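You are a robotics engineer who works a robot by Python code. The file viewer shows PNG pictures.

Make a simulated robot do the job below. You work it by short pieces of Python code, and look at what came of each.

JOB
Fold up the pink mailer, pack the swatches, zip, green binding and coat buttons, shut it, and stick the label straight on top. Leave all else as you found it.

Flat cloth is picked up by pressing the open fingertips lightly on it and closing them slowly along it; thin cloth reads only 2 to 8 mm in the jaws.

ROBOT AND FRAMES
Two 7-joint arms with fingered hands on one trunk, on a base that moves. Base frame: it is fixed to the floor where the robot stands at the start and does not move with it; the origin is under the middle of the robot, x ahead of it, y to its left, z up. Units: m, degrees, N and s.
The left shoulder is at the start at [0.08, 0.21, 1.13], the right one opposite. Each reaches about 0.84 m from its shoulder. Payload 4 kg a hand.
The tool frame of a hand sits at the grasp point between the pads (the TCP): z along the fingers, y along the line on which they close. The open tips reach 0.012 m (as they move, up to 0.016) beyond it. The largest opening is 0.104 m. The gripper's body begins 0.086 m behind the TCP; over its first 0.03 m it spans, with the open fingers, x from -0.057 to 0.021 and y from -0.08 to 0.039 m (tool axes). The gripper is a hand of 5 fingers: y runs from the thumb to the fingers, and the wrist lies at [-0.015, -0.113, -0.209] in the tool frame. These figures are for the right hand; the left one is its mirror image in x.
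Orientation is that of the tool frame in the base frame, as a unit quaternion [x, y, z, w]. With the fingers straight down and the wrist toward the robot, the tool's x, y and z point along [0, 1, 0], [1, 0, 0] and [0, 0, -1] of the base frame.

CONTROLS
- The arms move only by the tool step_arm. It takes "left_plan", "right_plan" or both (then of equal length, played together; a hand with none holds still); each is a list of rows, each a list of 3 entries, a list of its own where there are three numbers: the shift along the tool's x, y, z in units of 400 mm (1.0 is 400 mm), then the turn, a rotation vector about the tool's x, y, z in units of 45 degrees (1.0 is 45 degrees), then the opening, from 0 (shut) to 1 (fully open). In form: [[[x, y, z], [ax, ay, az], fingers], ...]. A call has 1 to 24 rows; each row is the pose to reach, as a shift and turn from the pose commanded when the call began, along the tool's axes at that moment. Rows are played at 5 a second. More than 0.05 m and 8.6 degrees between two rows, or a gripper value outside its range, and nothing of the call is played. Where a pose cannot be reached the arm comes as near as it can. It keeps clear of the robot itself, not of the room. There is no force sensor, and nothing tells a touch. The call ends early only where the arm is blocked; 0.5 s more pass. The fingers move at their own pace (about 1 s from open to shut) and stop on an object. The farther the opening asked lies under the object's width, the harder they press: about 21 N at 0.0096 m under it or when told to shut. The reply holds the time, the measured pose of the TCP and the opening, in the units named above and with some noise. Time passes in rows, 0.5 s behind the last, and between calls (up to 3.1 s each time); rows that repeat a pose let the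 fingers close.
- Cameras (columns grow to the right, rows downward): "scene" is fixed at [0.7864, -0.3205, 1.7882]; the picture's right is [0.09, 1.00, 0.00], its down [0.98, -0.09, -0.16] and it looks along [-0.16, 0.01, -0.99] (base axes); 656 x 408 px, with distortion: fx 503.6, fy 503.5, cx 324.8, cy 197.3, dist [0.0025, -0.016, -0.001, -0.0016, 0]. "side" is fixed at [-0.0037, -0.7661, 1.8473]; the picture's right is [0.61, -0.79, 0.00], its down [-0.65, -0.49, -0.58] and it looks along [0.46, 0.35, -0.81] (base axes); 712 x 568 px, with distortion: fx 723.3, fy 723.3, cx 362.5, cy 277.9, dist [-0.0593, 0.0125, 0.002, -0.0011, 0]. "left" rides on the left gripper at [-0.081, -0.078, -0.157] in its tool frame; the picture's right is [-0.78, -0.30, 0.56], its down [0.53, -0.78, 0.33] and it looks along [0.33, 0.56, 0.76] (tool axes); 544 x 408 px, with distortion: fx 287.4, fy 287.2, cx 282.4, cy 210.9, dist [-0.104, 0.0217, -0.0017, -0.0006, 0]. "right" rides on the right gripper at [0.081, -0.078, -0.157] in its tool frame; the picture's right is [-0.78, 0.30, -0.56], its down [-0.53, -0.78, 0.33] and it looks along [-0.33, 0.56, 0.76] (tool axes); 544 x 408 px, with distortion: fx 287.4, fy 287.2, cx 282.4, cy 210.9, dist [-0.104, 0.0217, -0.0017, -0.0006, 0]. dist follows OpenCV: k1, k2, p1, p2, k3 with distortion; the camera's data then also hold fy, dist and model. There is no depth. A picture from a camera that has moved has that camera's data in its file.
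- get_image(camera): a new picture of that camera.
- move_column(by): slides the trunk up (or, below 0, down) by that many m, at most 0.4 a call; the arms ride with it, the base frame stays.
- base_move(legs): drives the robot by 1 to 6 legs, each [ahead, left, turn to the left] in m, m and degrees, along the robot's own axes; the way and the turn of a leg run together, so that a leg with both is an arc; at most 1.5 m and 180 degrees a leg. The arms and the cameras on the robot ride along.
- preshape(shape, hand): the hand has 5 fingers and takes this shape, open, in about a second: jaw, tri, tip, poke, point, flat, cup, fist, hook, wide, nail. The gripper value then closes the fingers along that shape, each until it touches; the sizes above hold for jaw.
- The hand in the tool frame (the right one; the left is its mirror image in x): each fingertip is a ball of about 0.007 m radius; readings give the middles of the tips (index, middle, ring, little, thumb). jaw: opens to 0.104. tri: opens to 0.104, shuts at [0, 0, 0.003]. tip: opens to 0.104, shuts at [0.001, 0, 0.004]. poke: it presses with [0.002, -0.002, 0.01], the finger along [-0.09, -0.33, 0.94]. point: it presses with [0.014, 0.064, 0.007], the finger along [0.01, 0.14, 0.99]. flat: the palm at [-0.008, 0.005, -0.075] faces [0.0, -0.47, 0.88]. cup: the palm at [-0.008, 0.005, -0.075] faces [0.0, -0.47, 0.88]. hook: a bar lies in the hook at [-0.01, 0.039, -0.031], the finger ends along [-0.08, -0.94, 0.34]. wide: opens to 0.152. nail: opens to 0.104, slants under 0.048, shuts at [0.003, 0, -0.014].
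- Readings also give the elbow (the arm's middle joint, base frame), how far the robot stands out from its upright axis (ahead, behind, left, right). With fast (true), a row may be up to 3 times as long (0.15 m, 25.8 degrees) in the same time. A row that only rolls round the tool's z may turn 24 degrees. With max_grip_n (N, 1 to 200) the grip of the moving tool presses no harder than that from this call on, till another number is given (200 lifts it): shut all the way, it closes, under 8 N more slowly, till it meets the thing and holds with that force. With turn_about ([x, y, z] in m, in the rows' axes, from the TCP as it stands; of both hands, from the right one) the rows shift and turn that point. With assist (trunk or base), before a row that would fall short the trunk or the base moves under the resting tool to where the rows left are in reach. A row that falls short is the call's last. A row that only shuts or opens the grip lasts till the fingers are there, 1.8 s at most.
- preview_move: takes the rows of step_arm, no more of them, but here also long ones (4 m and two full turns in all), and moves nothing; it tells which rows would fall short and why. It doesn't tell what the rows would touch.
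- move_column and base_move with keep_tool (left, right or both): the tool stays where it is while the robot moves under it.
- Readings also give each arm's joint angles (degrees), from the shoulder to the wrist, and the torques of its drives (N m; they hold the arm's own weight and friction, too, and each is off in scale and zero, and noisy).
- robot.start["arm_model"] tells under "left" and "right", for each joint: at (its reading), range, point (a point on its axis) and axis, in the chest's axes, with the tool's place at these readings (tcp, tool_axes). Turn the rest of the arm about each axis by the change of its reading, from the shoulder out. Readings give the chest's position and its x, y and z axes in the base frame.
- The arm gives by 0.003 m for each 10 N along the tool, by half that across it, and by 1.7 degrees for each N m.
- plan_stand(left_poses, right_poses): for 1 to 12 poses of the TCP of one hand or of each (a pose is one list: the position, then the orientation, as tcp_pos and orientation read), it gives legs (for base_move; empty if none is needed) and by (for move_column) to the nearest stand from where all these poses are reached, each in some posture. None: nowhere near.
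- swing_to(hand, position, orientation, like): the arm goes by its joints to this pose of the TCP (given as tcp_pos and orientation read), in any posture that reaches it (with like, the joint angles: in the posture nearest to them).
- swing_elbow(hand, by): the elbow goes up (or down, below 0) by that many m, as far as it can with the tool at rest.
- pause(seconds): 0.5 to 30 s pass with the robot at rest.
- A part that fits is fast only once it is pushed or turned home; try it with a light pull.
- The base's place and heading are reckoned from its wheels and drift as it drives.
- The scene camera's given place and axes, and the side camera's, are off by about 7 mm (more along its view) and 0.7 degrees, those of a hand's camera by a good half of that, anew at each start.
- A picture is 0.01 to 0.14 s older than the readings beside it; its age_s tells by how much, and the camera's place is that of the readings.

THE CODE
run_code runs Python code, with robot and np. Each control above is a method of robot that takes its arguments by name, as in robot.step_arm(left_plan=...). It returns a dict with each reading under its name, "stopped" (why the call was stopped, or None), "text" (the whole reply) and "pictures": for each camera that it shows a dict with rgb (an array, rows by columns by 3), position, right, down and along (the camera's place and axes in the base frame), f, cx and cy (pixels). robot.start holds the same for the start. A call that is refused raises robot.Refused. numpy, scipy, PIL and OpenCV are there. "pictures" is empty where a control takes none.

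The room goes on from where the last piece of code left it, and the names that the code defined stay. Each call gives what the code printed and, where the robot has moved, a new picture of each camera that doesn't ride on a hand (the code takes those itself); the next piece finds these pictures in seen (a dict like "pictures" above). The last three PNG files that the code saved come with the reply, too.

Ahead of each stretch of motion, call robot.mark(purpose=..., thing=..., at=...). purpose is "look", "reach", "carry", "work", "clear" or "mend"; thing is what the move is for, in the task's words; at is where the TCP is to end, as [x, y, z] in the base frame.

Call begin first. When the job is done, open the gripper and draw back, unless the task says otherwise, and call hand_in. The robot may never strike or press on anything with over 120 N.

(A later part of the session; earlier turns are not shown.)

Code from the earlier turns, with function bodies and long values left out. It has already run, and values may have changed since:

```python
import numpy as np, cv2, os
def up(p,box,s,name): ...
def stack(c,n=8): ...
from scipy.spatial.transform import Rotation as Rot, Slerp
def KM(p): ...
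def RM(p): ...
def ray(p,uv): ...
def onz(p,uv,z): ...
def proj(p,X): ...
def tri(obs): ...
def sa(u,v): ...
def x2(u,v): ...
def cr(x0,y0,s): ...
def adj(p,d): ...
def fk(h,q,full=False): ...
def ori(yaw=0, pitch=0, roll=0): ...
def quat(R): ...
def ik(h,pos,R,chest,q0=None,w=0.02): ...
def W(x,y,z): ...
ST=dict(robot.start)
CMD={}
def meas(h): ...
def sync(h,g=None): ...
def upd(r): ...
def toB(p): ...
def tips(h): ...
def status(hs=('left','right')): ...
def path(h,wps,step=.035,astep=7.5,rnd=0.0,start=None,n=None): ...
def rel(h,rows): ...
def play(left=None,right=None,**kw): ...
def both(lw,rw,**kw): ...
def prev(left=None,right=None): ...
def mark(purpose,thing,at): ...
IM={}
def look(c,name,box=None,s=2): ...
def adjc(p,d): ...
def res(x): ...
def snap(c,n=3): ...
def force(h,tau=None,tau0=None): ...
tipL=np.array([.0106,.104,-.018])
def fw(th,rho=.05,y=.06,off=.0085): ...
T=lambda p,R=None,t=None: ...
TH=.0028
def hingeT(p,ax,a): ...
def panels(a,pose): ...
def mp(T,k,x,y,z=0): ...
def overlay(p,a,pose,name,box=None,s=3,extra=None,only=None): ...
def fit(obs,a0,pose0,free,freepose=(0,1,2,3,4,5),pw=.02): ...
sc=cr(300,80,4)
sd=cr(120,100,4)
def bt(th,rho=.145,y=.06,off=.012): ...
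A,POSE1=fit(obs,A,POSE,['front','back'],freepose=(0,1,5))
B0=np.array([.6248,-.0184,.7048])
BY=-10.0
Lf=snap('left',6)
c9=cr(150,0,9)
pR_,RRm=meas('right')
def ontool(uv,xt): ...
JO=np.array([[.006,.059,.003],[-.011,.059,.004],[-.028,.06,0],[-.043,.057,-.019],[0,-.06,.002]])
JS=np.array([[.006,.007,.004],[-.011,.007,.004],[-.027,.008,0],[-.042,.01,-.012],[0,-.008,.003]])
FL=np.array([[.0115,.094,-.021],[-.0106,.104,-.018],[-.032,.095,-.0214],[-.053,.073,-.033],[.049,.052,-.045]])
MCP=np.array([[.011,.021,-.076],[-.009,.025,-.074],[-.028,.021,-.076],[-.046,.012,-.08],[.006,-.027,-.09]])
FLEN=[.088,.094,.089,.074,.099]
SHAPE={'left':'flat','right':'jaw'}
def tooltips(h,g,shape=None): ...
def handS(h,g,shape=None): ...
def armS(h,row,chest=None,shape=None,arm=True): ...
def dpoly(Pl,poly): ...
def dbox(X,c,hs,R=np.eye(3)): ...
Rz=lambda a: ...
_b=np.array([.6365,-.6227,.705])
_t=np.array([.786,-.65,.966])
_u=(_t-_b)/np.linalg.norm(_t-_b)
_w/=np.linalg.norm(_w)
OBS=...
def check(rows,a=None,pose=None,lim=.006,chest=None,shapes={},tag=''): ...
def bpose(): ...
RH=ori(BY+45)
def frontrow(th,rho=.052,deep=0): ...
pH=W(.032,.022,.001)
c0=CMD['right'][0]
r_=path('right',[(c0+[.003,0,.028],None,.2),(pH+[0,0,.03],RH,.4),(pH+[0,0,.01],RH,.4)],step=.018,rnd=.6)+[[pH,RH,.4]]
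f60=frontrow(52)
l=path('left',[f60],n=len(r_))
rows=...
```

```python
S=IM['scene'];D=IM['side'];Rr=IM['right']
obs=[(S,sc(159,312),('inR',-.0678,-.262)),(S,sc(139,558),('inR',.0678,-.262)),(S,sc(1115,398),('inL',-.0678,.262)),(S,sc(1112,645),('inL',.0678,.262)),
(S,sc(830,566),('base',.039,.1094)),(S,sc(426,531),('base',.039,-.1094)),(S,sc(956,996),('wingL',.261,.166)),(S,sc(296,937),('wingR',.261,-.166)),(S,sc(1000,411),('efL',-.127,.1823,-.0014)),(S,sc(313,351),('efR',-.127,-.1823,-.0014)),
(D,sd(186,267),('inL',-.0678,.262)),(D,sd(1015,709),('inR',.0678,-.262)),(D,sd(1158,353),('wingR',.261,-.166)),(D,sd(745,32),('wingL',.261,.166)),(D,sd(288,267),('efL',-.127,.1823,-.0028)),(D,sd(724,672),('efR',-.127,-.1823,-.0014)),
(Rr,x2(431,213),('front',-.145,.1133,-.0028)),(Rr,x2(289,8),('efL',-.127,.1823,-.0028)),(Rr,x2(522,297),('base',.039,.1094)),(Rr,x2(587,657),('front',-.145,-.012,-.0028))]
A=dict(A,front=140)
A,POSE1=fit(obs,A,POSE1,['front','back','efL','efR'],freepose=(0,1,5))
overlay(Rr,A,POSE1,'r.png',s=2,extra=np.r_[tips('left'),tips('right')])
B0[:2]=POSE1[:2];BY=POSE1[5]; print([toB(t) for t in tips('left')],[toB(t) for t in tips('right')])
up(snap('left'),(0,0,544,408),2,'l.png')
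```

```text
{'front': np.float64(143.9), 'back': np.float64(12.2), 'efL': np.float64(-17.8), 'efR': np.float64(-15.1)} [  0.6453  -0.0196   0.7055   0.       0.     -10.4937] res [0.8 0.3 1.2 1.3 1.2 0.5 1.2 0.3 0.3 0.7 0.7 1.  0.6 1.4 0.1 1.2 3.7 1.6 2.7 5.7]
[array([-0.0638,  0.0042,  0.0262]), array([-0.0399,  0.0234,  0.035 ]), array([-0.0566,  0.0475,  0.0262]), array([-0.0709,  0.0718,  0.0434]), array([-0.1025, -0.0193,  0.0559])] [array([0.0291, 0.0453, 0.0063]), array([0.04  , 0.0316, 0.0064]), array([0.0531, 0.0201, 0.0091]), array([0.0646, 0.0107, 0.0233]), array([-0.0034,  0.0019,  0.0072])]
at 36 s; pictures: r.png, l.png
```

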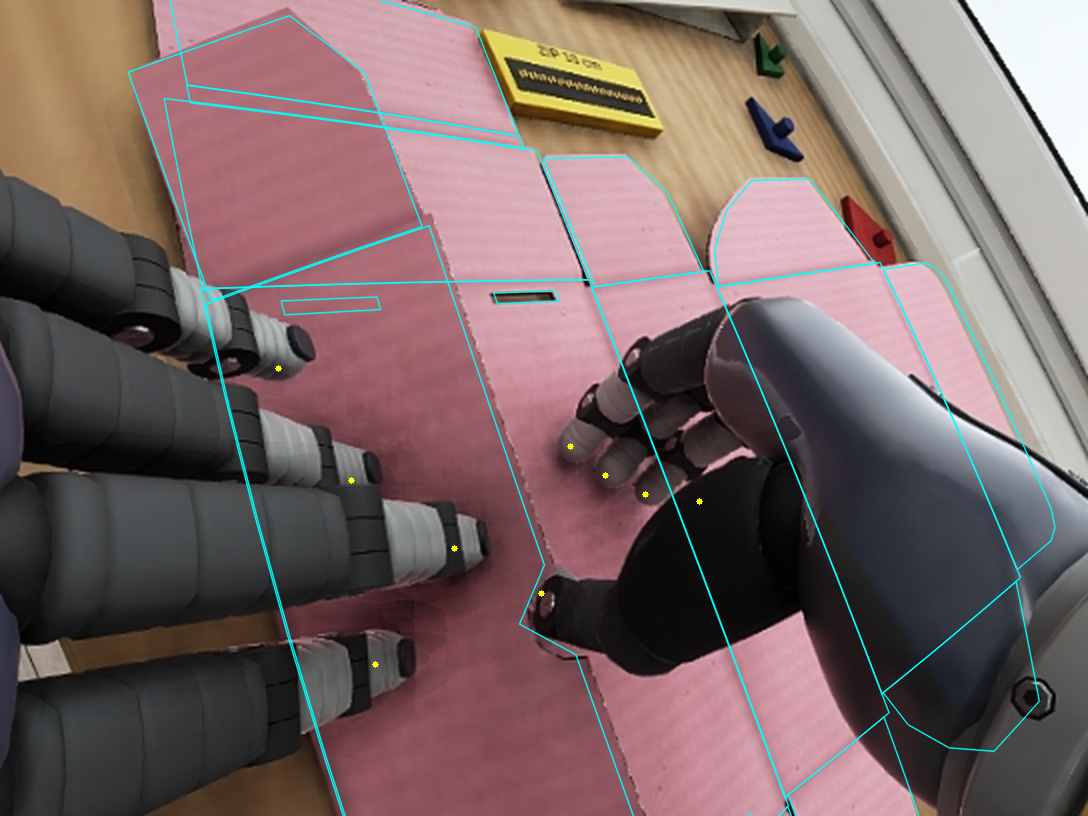

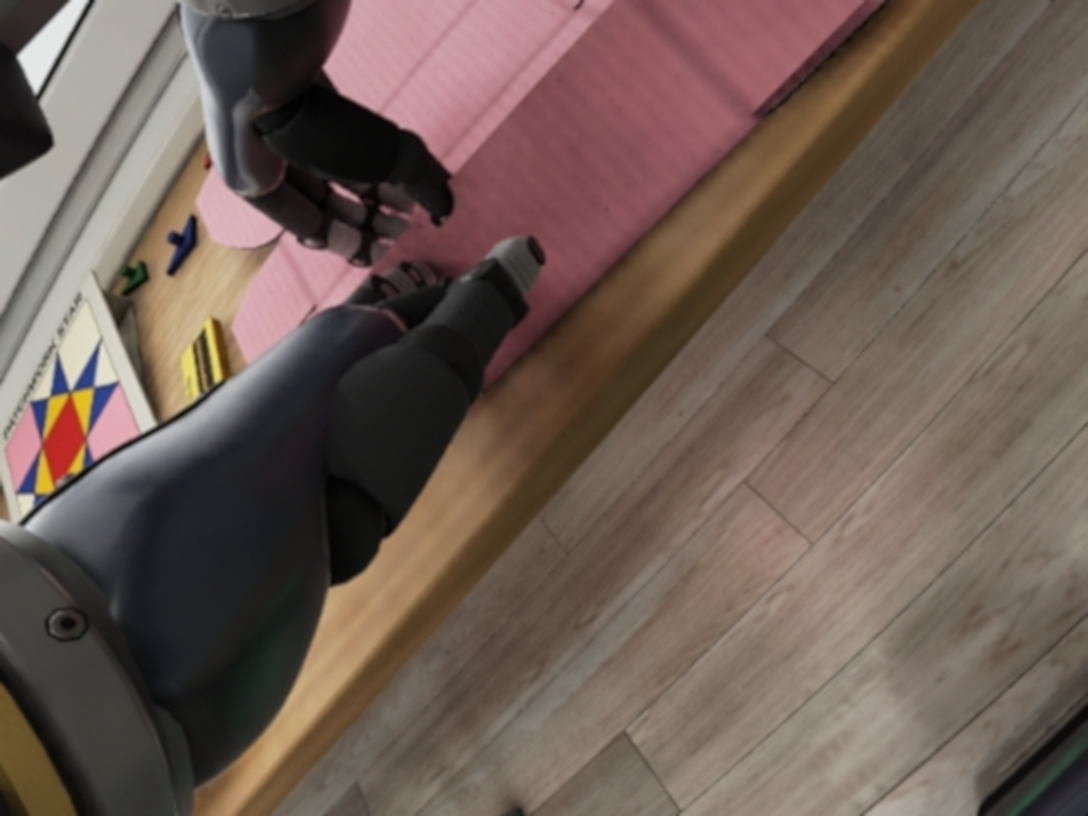

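```python
c0=CMD['right'][0]
mark('clear','pink mailer base',c0+[.012,0,.06])
play(right=path('right',[(c0+[.004,0,.016],None,.2),(c0+[.016,0,.055],None,.2)],step=.018,rnd=.5))
R8=ori(BY-8,-8); tp=lambda x,z,R=R8:[W(x,.025,z)-R@tipL,R,1.]
mark('work','pink mailer front wall',tp(-.031,-.014)[0])
play(left=path('left',[tp(-.039,.002),tp(-.031,-.014)],step=.007,rnd=.5)); status(['left']); print([toB(t) for t in tips('left')])
look('scene','a.png',(300,80,620,380),4);look('left','l.png');look('right','r.png')
```

```text
t 39.7 stopped None chest [0.001, 0.0013, 1.1306]
left tcp [0.5176 0.0335 0.6919] B [-0.1352  0.029  -0.0129] err mm [ 1.6 -0.5  4.5] ang [-0.5 -1.8  0.2] w 0.0
   q [-4.2, 21.9, -22.7, 79.5, 3.5, -69.2, 9.1] tau [0.1, 6.67, 0.35, 3.17, -0.07, 0.1, 0.09] elbow [0.1731, 0.2125, 0.8435]
[array([-0.0422,  0.0051, -0.0009]), array([-0.0229,  0.0238, -0.0009]), array([-0.034 ,  0.0478, -0.0011]), array([-0.0519,  0.0733,  0.0128]), array([-0.0799, -0.0196,  0.0277])]
at 40 s; pictures: scene, side, a.png, l.png, r.png
```

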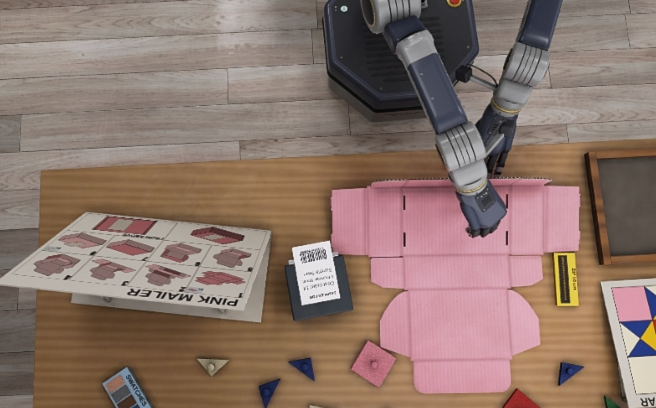

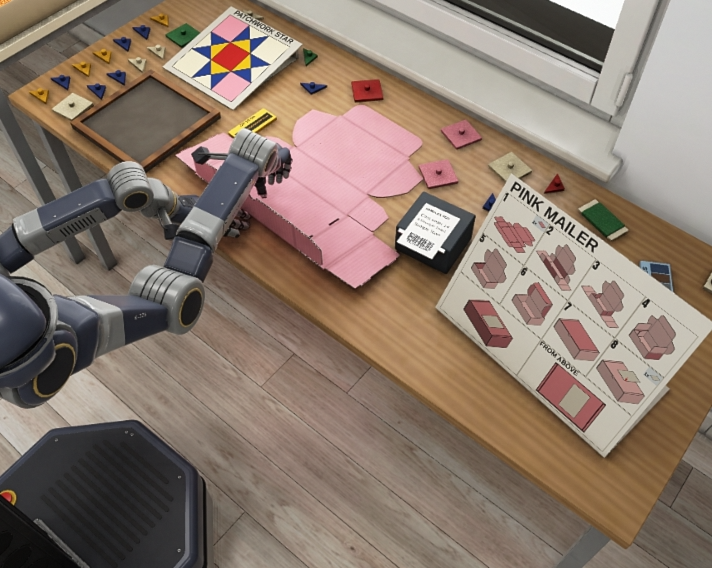

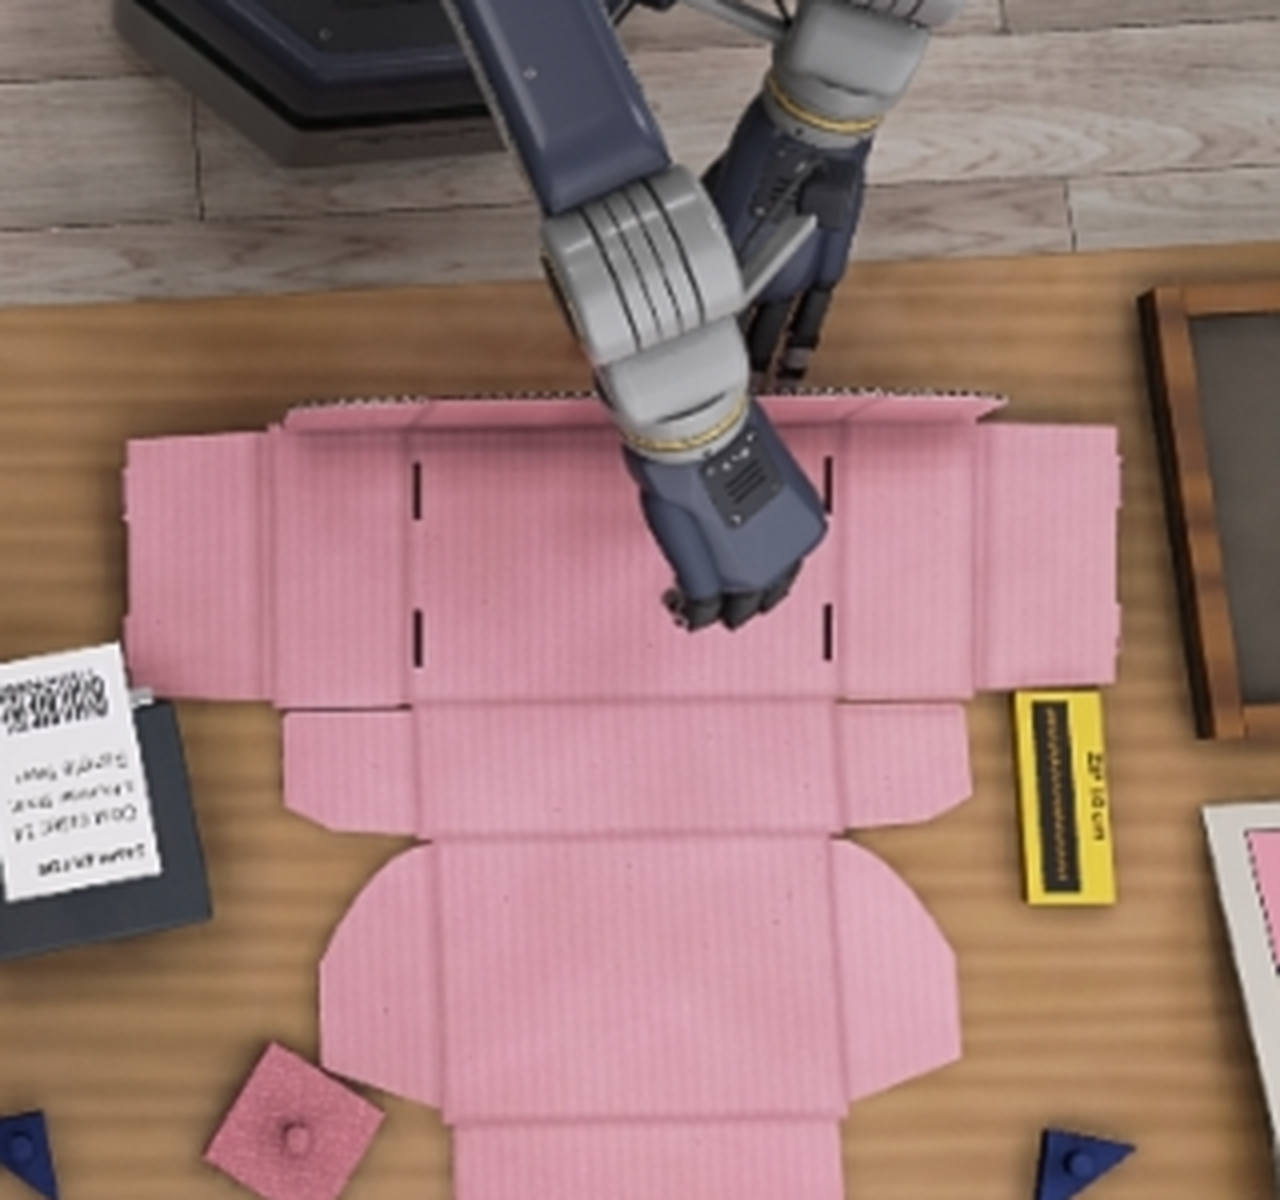

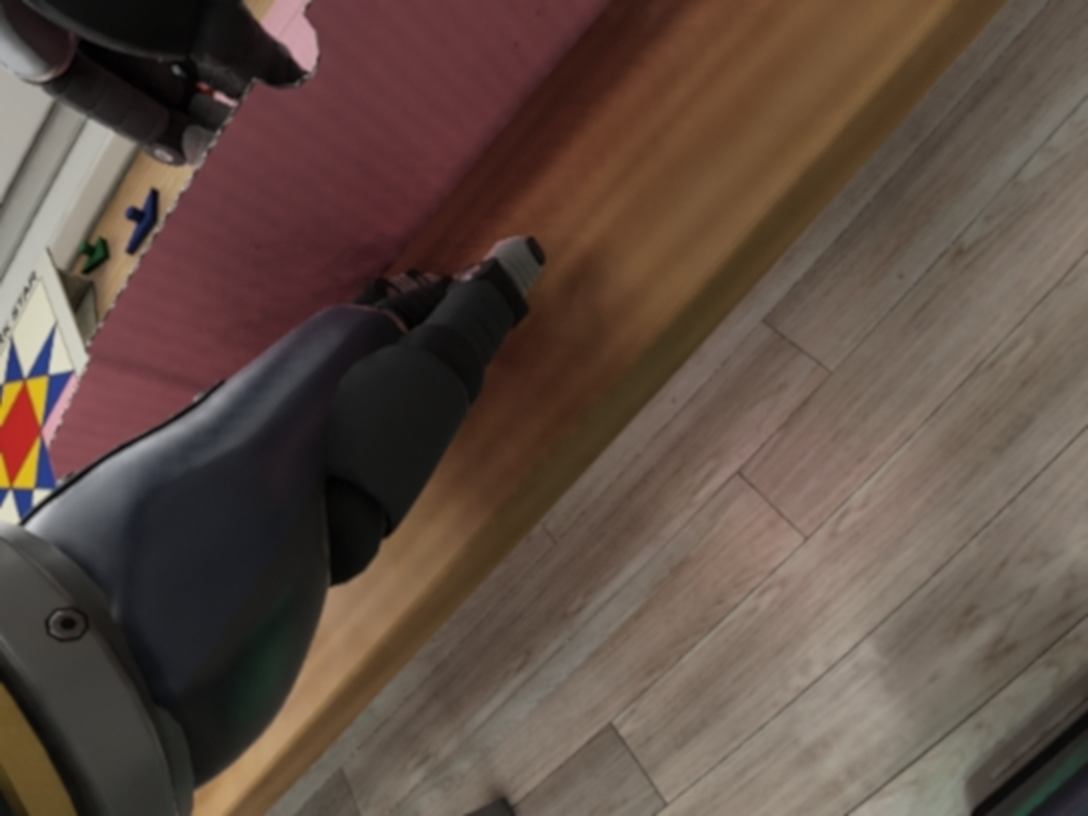

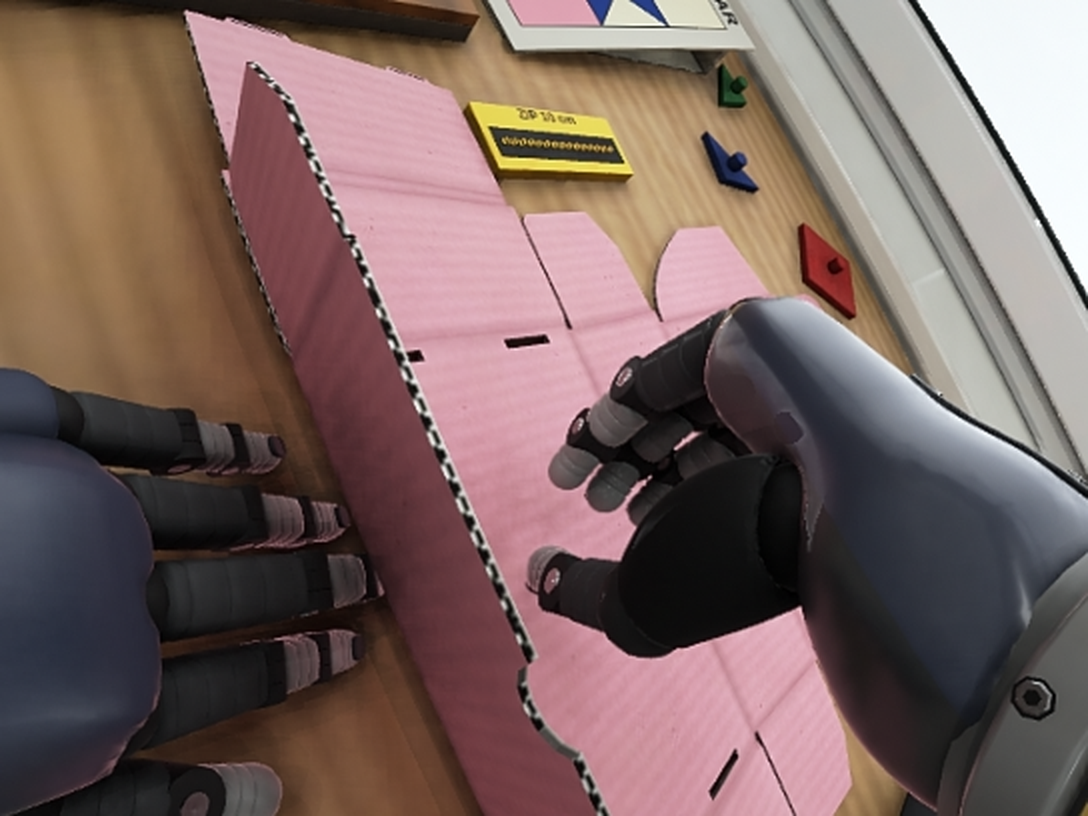

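```python
S=IM['scene'];D=snap('side');Rr=IM['right'];Lf=IM['left']
obs=[(S,sc(129,440),('inR',-.0678,-.262)),(S,sc(1115,427),('inL',-.0678,.262)),(S,sc(1114,682),('inL',.0678,.262)),
(S,sc(828,632),('base',.039,.1094)),(S,sc(418,638),('base',.039,-.1094)),(S,sc(828,485),('base',-.039,.1094)),(S,sc(417,491),('base',-.039,-.1094)),(S,sc(962,1056),('wingL',.261,.166)),(S,sc(322,1064),('wingR',.261,-.166)),(S,sc(1006,398),('efL',-.127,.1823,-.0014)),(S,sc(288,410),('efR',-.127,-.1823,-.0014)),
(Rr,x2(351,237),('front',-.145,.1133,-.0014)),(Rr,x2(251,64),('efL',-.127,.1823,-.0014)),(Rr,x2(527,343),('base',.039,.1094)),(Rr,x2(723,775),('base',.039,-.1094)),(Rr,x2(533,658),('front',-.145,.012,-.0014)),(Rr,x2(578,757),('front',-.145,-.012,-.0014)),(Rr,x2(184,12),('inL',-.0678,.262)),(Rr,x2(721,228),('wingL',.261,.166)),
(Lf,x2(254,82),('front',-.145,.012,-.0028))]
A=dict(A,front=70,efL=0,efR=0)
A,POSE1=fit(obs,A,np.r_[.69,-.02,.71,0,5,-4],['front','back','efL','efR'],freepose=(0,1,2,4,5))
overlay(Rr,A,POSE1,'r.png',s=2,extra=np.r_[tips('left'),tips('right')])
overlay(D,A,POSE1,'b.png',(150,80,450,320),s=4); up(S,(300,200,620,408),4,'a.png')
```

```text
{'front': np.float64(79.2), 'back': np.float64(13.1), 'efL': np.float64(0.8), 'efR': np.float64(1.5)} [ 0.6896 -0.0352  0.7219  0.     12.545  -4.3331] res [0.6 0.2 0.9 0.5 0.6 0.1 0.4 0.6 0.4 0.3 0.6 0.3 0.2 0.7 0.6 0.8 1.  1.1 1.  4. ]
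at 40 s; pictures: r.png, b.png, a.png
```

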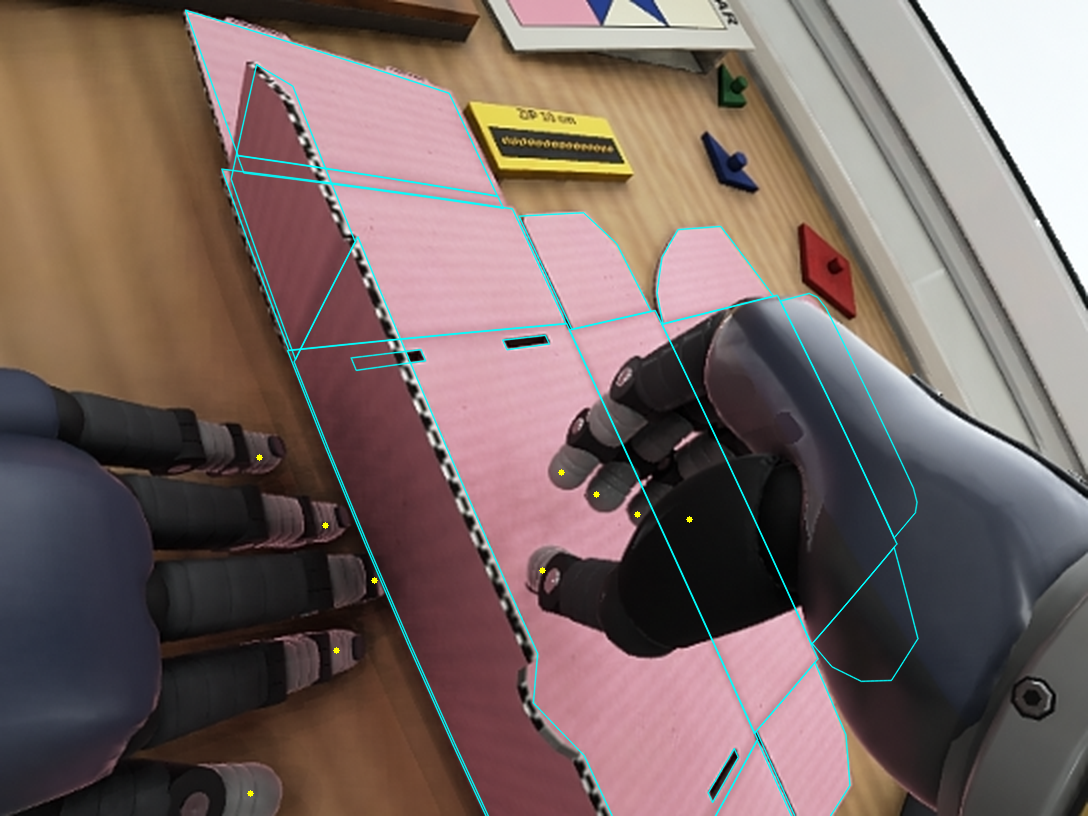

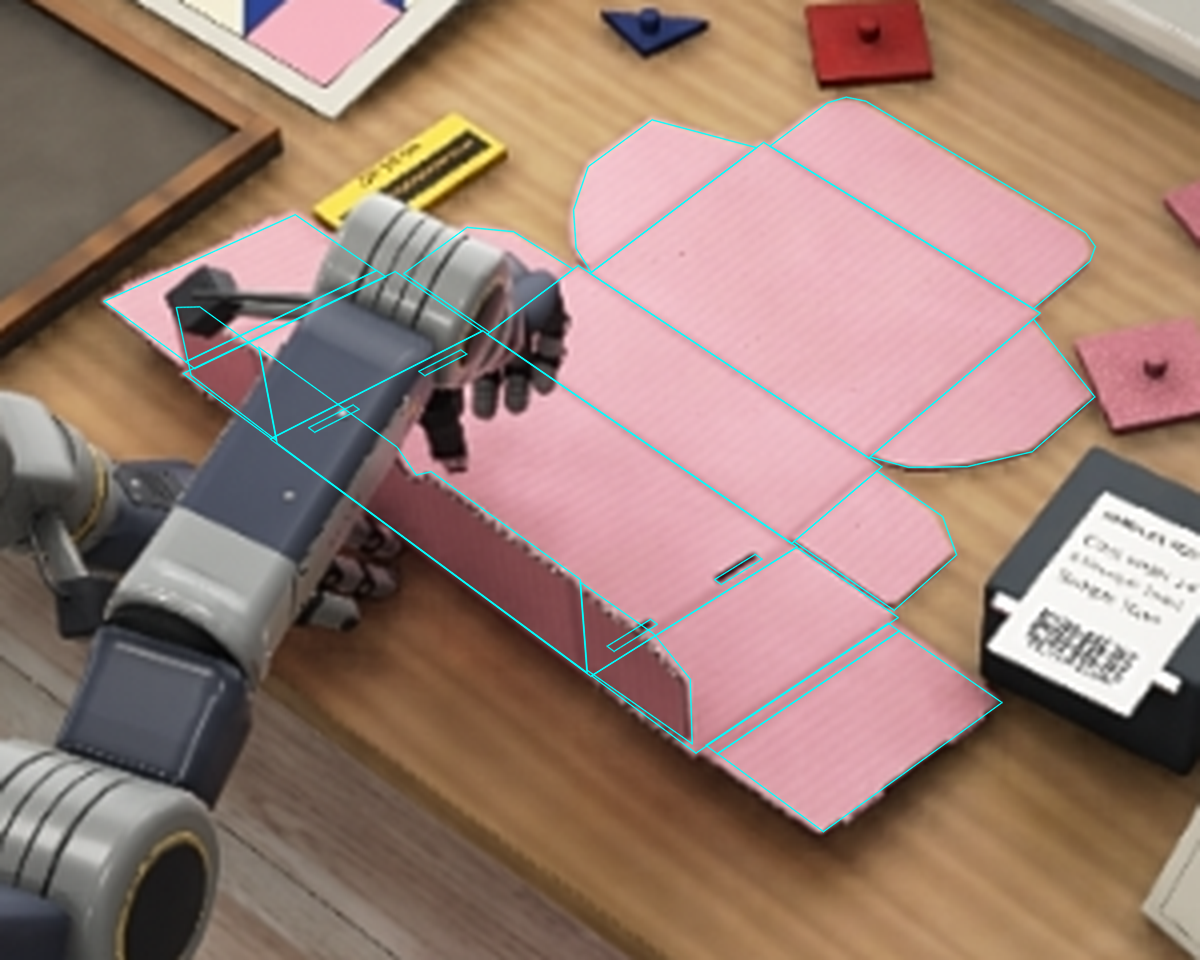

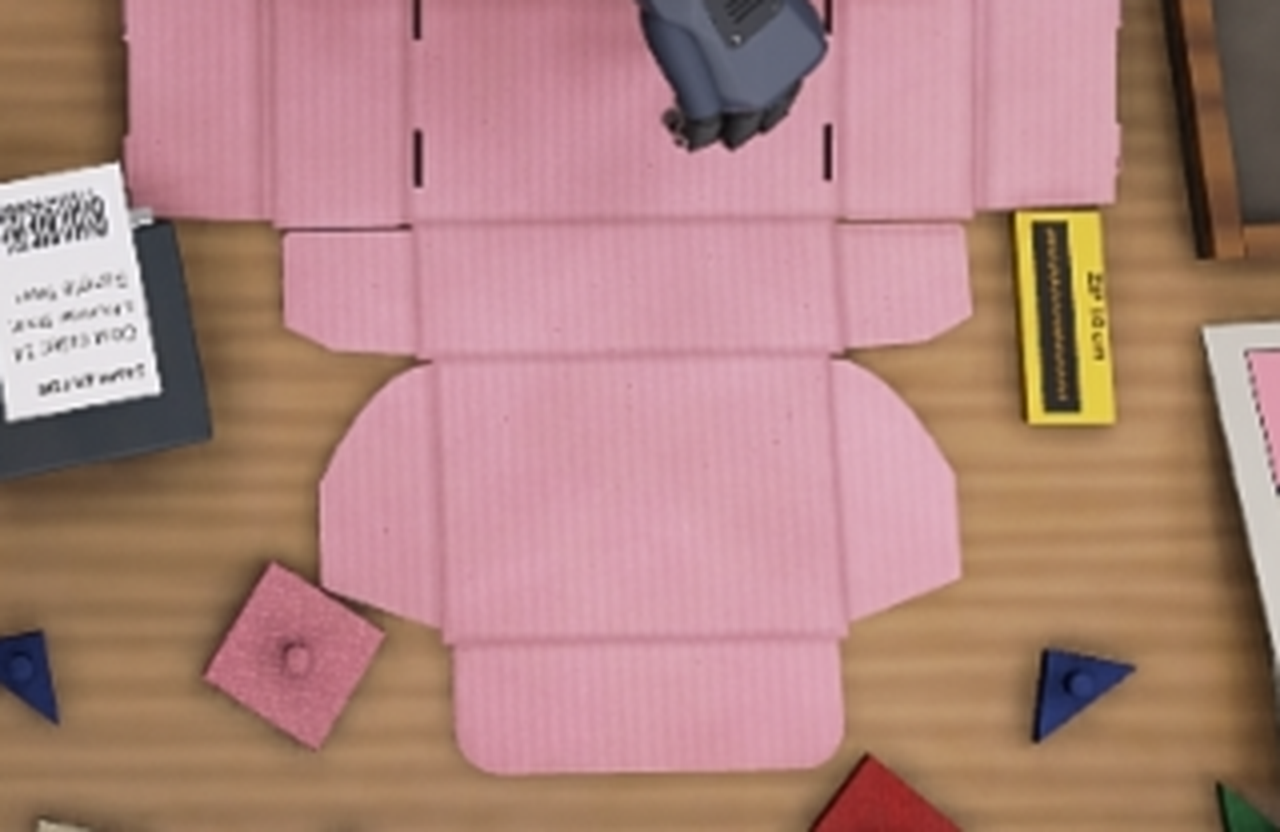

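```python
POSE_now=POSE1.copy(); A_now=dict(A)
B0=np.array([.614,-.035,.7048]); BY=-2.
tipI=np.array([-.0115,.094,-.021])
def backrow(th,rho,y,pitch,yaw=-88,off=.0085):
    t=np.radians(th); R=ori(BY+yaw,pitch)
    return [W(.076+rho*np.cos(t)+off*np.sin(t),y,-.0015+rho*np.sin(t)-off*np.cos(t))-R@tipI,R,1.]
hold=[W(-.055,.065,.008),ori(BY+8),.43]
plan=[(12,.145,.175,14,12),(12,.14,.13,14,12),(30,.13,.12,12,28),(50,.115,.11,8,46),(70,.095,.10,4,65),(90,.08,.095,2,87),(110,.07,.09,0,110),(130,.065,.088,0,130),(145,.062,.088,0,145),(157,.062,.088,0,157)]
for ch in ([.2,0,1.13],[.22,0,1.17]):
    print(ch)
    for th,rho,y,pt,bk in plan:
        a=dict(A,back=bk,lid=min(2*(th-bk),118-bk),front=88,efL=0,efR=0)
        check({'left':backrow(th,rho,y,pt),'right':hold},a,bpose(),chest=ch,tag=th,lim=.004)
    print(ik('left',*backrow(*plan[1][:4])[:2],np.array(ch)),ik('left',*backrow(*plan[-1][:4])[:2],np.array(ch)),ik('right',*hold[:2],np.array(ch)))
```

```text
[0.2, 0, 1.13]
12 left IK [  15.   64.   11.    3.   38.  -76. -119.] 25.6 11.4 | r/table:middleTip-0,indexTip+0,thumbTip+2,ringTip+4 | r/base:middleTip-3,indexTip-3,ringTip+1,thumbTip+3 | r/front:thumbTip+0,thumb+3 | hands forearm-cam 138
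12 left IK [  11.   63.   11.    3.   39.  -75. -117.] 20.3 9.0 | l/wingL:ring-8,middle-7,index-7,indexTip+0 | r/table:middleTip-0,indexTip+0,thumbTip+2,ringTip+4 | r/base:middleTip-3,indexTip-3,ringTip+1,thumbTip+3 | r/front:thumbTip+0,thumb+3 | hands forearm-cam 122
30 left IK [  11.   67.   10.    3.   38.  -82. -113.] 5.7 2.6 | l/wingL:middle-10,index-7,indexTip-0,ring-0 | r/table:middleTip-0,indexTip+0,thumbTip+2,ringTip+4 | r/base:middleTip-3,indexTip-3,ringTip+1,thumbTip+3 | r/front:thumbTip+0,thumb+3 | hands forearm-cam 137
50 l/lid:indexTip+1 | l/wingL:index-7,middle-6,indexTip-2 | r/table:middleTip-0,indexTip+0,thumbTip+2,ringTip+4 | r/base:middleTip-3,indexTip-3,ringTip+1,thumbTip+3 | r/front:thumbTip+0,thumb+3 | hands forearm-cam 96
70 l/lid:indexTip-4,index-2 | l/wingL:index-9,indexTip-2,palm-0,middle+1 | r/table:middleTip-0,indexTip+0,thumbTip+2,ringTip+4 | r/base:middleTip-3,indexTip-3,ringTip+1,thumbTip+3 | r/front:thumbTip+0,thumb+3 | hands forearm-cam 85
90 l/back:indexTip+2 | l/lid:index-3,indexTip-3 | l/wingL:index-5,palm-5,indexTip+2 | r/table:middleTip-0,indexTip+0,thumbTip+2,ringTip+4 | r/base:middleTip-3,indexTip-3,ringTip+1,thumbTip+3 | r/front:thumbTip+0,thumb+3 | hands thumbTip-index 80
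110 l/back:indexTip+0 | l/lid:indexTip+0,index+2 | l/wingL:thumb-6,index+3 | r/table:middleTip-0,indexTip+0,thumbTip+2,ringTip+4 | r/base:middleTip-3,indexTip-3,ringTip+1,thumbTip+3 | r/front:thumbTip+0,thumb+3 | hands thumbTip-index 56
130 l/back:indexTip+0 | l/lid:indexTip+2 | l/wingL:thumb-9 | r/table:middleTip-0,indexTip+0,thumbTip+2,ringTip+4 | r/base:middleTip-3,indexTip-3,ringTip+1,thumbTip+3 | r/front:thumbTip+0,thumb+3 | hands indexTip-middle 38
145 l/back:indexTip+0 | l/lid:indexTip+4 | l/wingL:thumb-6,thumbTip+3 | r/table:middleTip-0,indexTip+0,thumbTip+2,ringTip+4 | r/base:middleTip-3,indexTip-3,ringTip+1,thumbTip+3 | r/front:thumbTip+0,thumb+3 | hands indexTip-middle 29
157 l/back:indexTip+0 | l/lid:indexTip+4 | l/wingL:thumb-7,thumbTip+2 | r/table:middleTip-0,indexTip+0,thumbTip+2,ringTip+4 | r/base:middleTip-3,indexTip-3,ringTip+1,thumbTip+3 | r/front:thumbTip+0,thumb+3 | r/lid:middle-8,ring-7,palm-3,little-3 | hands indexTip-middle 24
(array([  11.,   63.,   22.,    3.,   28.,  -75., -117.]), np.float64(20.1), np.float64(8.9), array([0.53, 0.25, 0.98])) (array([  10.,   23.,   -3.,   78.,   39., -103.,  -88.]), np.float64(0.0), np.float64(0.0), array([0.38, 0.23, 0.85])) (array([-27.,   2., -25., 102., -25., -78.,  46.]), np.float64(0.0), np.float64(0.0), array([ 0.27, -0.22,  0.83]))
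[0.22, 0, 1.17]
12 left IK [  15.   60.   11.    3.   38.  -73. -123.] 26.1 11.4 | r/table:middleTip-0,indexTip+0,thumbTip+2,ringTip+4 | r/base:middleTip-3,indexTip-3,ringTip+1,thumbTip+3 | r/front:thumbTip+0,thumb+3 | hands forearm-cam 151
12 left IK [  11.   59.   11.    3.   39.  -72. -120.] 20.8 9.1 | l/wingL:ring-8,middle-7,index-7,indexTip+0 | r/table:middleTip-0,indexTip+0,thumbTip+2,ringTip+4 | r/base:middleTip-3,indexTip-3,ringTip+1,thumbTip+3 | r/front:thumbTip+0,thumb+3 | hands forearm-cam 136
30 left IK [  11.   62.   10.    3.   39.  -80. -116.] 5.1 2.3 | l/wingL:middle-10,index-7,indexTip-0,ring-0 | r/table:middleTip-0,indexTip+0,thumbTip+2,ringTip+4 | r/base:middleTip-3,indexTip-3,ringTip+1,thumbTip+3 | r/front:thumbTip+0,thumb+3 | hands forearm-cam 148
50 l/lid:indexTip+1 | l/wingL:index-7,middle-6,indexTip-2 | r/table:middleTip-0,indexTip+0,thumbTip+2,ringTip+4 | r/base:middleTip-3,indexTip-3,ringTip+1,thumbTip+3 | r/front:thumbTip+0,thumb+3 | hands forearm-cam 103
70 l/lid:indexTip-4,index-2 | l/wingL:index-9,indexTip-2,palm-0,middle+1 | r/table:middleTip-0,indexTip+0,thumbTip+2,ringTip+4 | r/base:middleTip-3,indexTip-3,ringTip+1,thumbTip+3 | r/front:thumbTip+0,thumb+3 | hands forearm-cam 90
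90 l/back:indexTip+2 | l/lid:index-3,indexTip-3 | l/wingL:index-5,palm-5,indexTip+2 | r/table:middleTip-0,indexTip+0,thumbTip+2,ringTip+4 | r/base:middleTip-3,indexTip-3,ringTip+1,thumbTip+3 | r/front:thumbTip+0,thumb+3 | hands thumbTip-index 80
110 l/back:indexTip+0 | l/lid:indexTip+0,index+2 | l/wingL:thumb-6,index+3 | r/table:middleTip-0,indexTip+0,thumbTip+2,ringTip+4 | r/base:middleTip-3,indexTip-3,ringTip+1,thumbTip+3 | r/front:thumbTip+0,thumb+3 | hands thumbTip-index 56
130 l/back:indexTip+0 | l/lid:indexTip+2 | l/wingL:thumb-9 | r/table:middleTip-0,indexTip+0,thumbTip+2,ringTip+4 | r/base:middleTip-3,indexTip-3,ringTip+1,thumbTip+3 | r/front:thumbTip+0,thumb+3 | hands indexTip-middle 38
145 l/back:indexTip+0 | l/lid:indexTip+4 | l/wingL:thumb-6,thumbTip+3 | r/table:middleTip-0,indexTip+0,thumbTip+2,ringTip+4 | r/base:middleTip-3,indexTip-3,ringTip+1,thumbTip+3 | r/front:thumbTip+0,thumb+3 | hands indexTip-middle 29
157 l/back:indexTip+0 | l/lid:indexTip+4 | l/wingL:thumb-7,thumbTip+2 | r/table:middleTip-0,indexTip+0,thumbTip+2,ringTip+4 | r/base:middleTip-3,indexTip-3,ringTip+1,thumbTip+3 | r/front:thumbTip+0,thumb+3 | r/lid:middle-8,ring-7,palm-3,little-3 | hands indexTip-middle 24
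(array([  11.,   59.,   23.,    3.,   28.,  -73., -121.]), np.float64(20.6), np.float64(9.0), array([0.54, 0.25, 1.  ])) (array([ 10.,  18.,  -3.,  77.,  38., -98., -93.]), np.float64(0.0), np.float64(0.0), array([0.37, 0.22, 0.88])) (array([-27.,  -3., -27.,  98., -29., -71.,  51.]), np.float64(0.0), np.float64(0.0), array([ 0.27, -0.23,  0.87]))
at 40 s; pictures: none, as the robot has not moved
```

```python
def checkpath(l=None,r=None,a=None,pose=None,every=2,**kw):
    n=max(len(x) for x in (l,r) if x)
    for i in sorted(set(list(range(0,n,every))+[n-1])):
        check({'left':l[min(i,len(l)-1)] if l else CMD['left'],'right':r[min(i,len(r)-1)] if r else CMD['right']},a,pose,tag=i,**kw)
c=CMD['left'];R1=ori(-60,10)
pl=np.array([.58,.205,.79])-R1@tipI
l=path('left',[(c[0]+[-.012,0,.013],),(c[0]+[-.05,.005,.025],),(c[0]+[-.07,.10,.07],ori(-35,2)),(pl,R1)],step=.03,rnd=.7)
Rp=ori(-4.3); pr_=np.array([.617,.036,.835])
c=CMD['right']
r_=path('right',[(c[0]+[0,0,.035],),(c[0]+[-.005,0,.08],ori(25),.3),(pr_,Rp,.4)],n=len(l),rnd=.8)
print(len(l)); checkpath(l,r_,A_now,POSE_now)
```

```text
12
0 l/table:middleTip-3,indexTip+2,ringTip+2 | hands cam-forearm 77
2 hands cam-forearm 108
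4 hands middleTip-thumbTip 130
6 hands middleTip-thumbTip 126
8 hands middleTip-thumbTip 130
10 hands indexTip-thumbTip 146
11 hands indexTip-thumbTip 158
at 40 s; pictures: none, as the robot has not moved
```

```python
mark('mend','pink mailer',pr_)
play(l,r_); status()
mark('reach','pink mailer back wall',pl+[.21,0,0])
r=upd(robot.base_move(legs=[[.21,0,0]],keep_tool='right')); print(r['text'])
sync('left');sync('right')
look('right','r.png');look('left','l.png')
```

```text
t 43.3 stopped None chest [0.0023, 0.0013, 1.1283]
left tcp [0.5454 0.2895 0.7552] B [-0.0799  0.3219  0.0504] err mm [-0.1  1.7  2.2] ang [ 0.2 -0.1 -0.1] w 0.0
   q [29.9, 36.3, -3.4, 62.8, 49.1, -93.7, -81.5] tau [-0.46, 12.33, 0.65, 5.96, 1.06, 0.19, 0.08] elbow [0.2175, 0.2921, 0.8744]
right tcp [0.6158 0.0347 0.8364] B [-0.0006  0.0697  0.1316] err mm [-1.2 -1.3  1.4] ang [-0.2 -0.3  0. ] w 0.039
   q [-25.6, 48.4, -7.8, 63.8, -15.7, -81.2, 34.8] tau [0.28, 10.45, 0.39, 5.75, -0.28, 0.54, 0.01] elbow [0.2725, -0.119, 0.9157]
t: 47.9
left_tcp_pos: [0.7548, 0.288, 0.754]
left_orientation: [0.963, 0.256, 0.023, 0.084]
left_grip_width: 0.0
left_shape: flat
left_fingertips: [[-0.012, 0.0965, -0.0253], [0.0104, 0.1057, -0.019], [0.0324, 0.0985, -0.024], [0.0552, 0.0734, -0.0337], [-0.0406, 0.0567, -0.047]]
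left_joint angles: [29.9, 36.4, -3.4, 62.6, 49.1, -93.6, -81.6]
left_joint torques: [-0.2, 12.52, 0.68, 5.91, 1.07, 0.08, 0.05]
left_elbow: [0.4314, 0.2916, 0.8725]
right_tcp_pos: [0.616, 0.0345, 0.836]
right_orientation: [0.733, 0.68, 0.001, 0.003]
right_grip_width: 0.039
right_shape: jaw
right_fingertips: [[0.0055, 0.027, 0.0039], [-0.0115, 0.0282, 0.0047], [-0.0282, 0.0279, -0.0007], [-0.0436, 0.0311, -0.012], [-0.0001, -0.0276, 0.0032]]
right_joint angles: [-36.6, 22.5, -14.8, 106.2, -25.4, -103.9, 44.3]
right_joint torques: [-0.02, 6.18, 0.41, 4.9, -0.37, 0.41, 0.06]
right_elbow: [0.3707, -0.1576, 0.8443]
trunk travel left (down, up): [-0.504, 0.336]
robot x, y, heading: [0.2087, -0.0016, -0.2]
stands out: [0.637, 0.27, 0.484, 0.299]
chest position: [0.2133, 0.0013, 1.1293]
chest axes: [[1.0, -0.001, -0.003], [0.001, 1.0, -0.001], [0.003, 0.001, 1.0]]
at 48 s; pictures: scene, side, r.png, l.png
```

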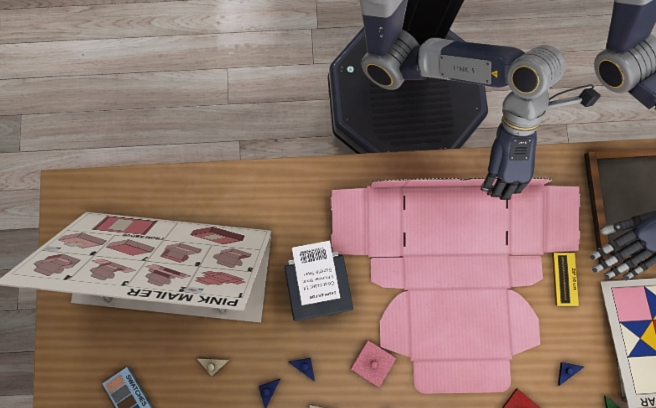

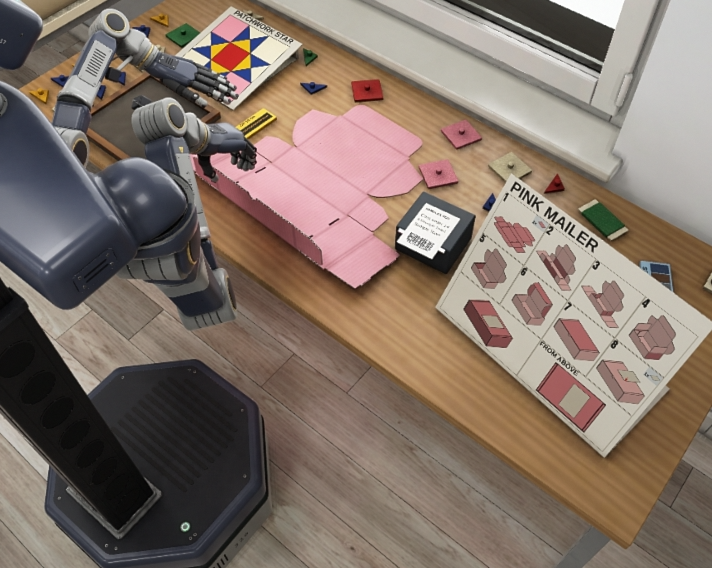

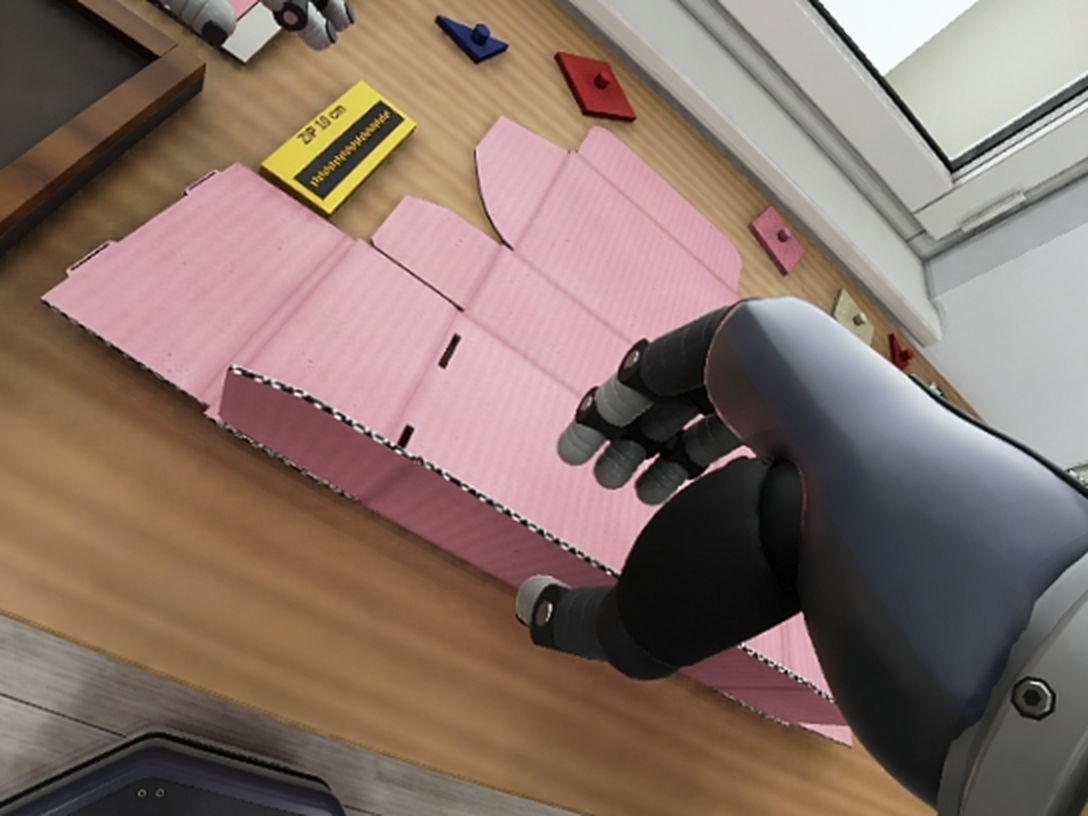

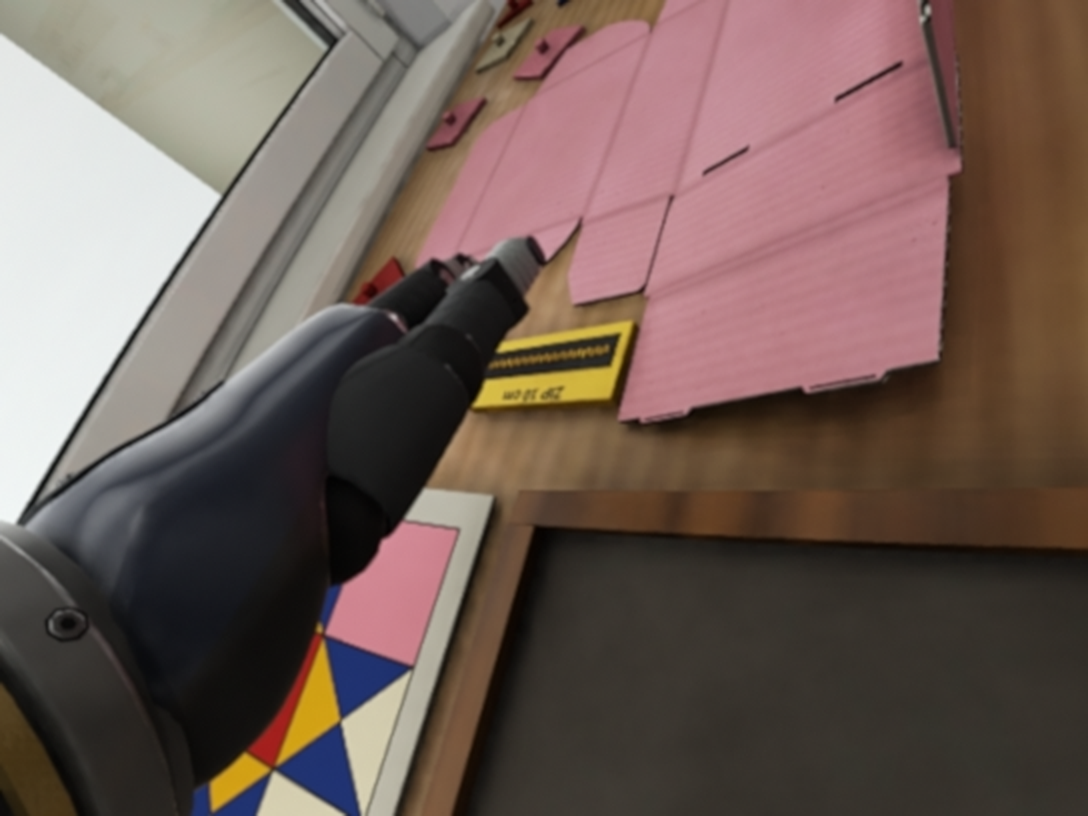

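```python
V2R=IM['right'];V2L=IM['left']
overlay(V2R,A_now,POSE_now,'r.png',(0,0,440,390),s=3,extra=np.r_[tips('left'),tips('right')])
overlay(V2L,A_now,POSE_now,'l.png',(200,0,500,230),s=4,extra=np.r_[tips('left'),tips('right')])
overlay(snap('scene'),A_now,POSE_now,'a.png',(440,130,656,300),s=6,extra=np.r_[tips('left'),tips('right')])
```

```text
at 48 s; pictures: r.png, l.png, a.png
```

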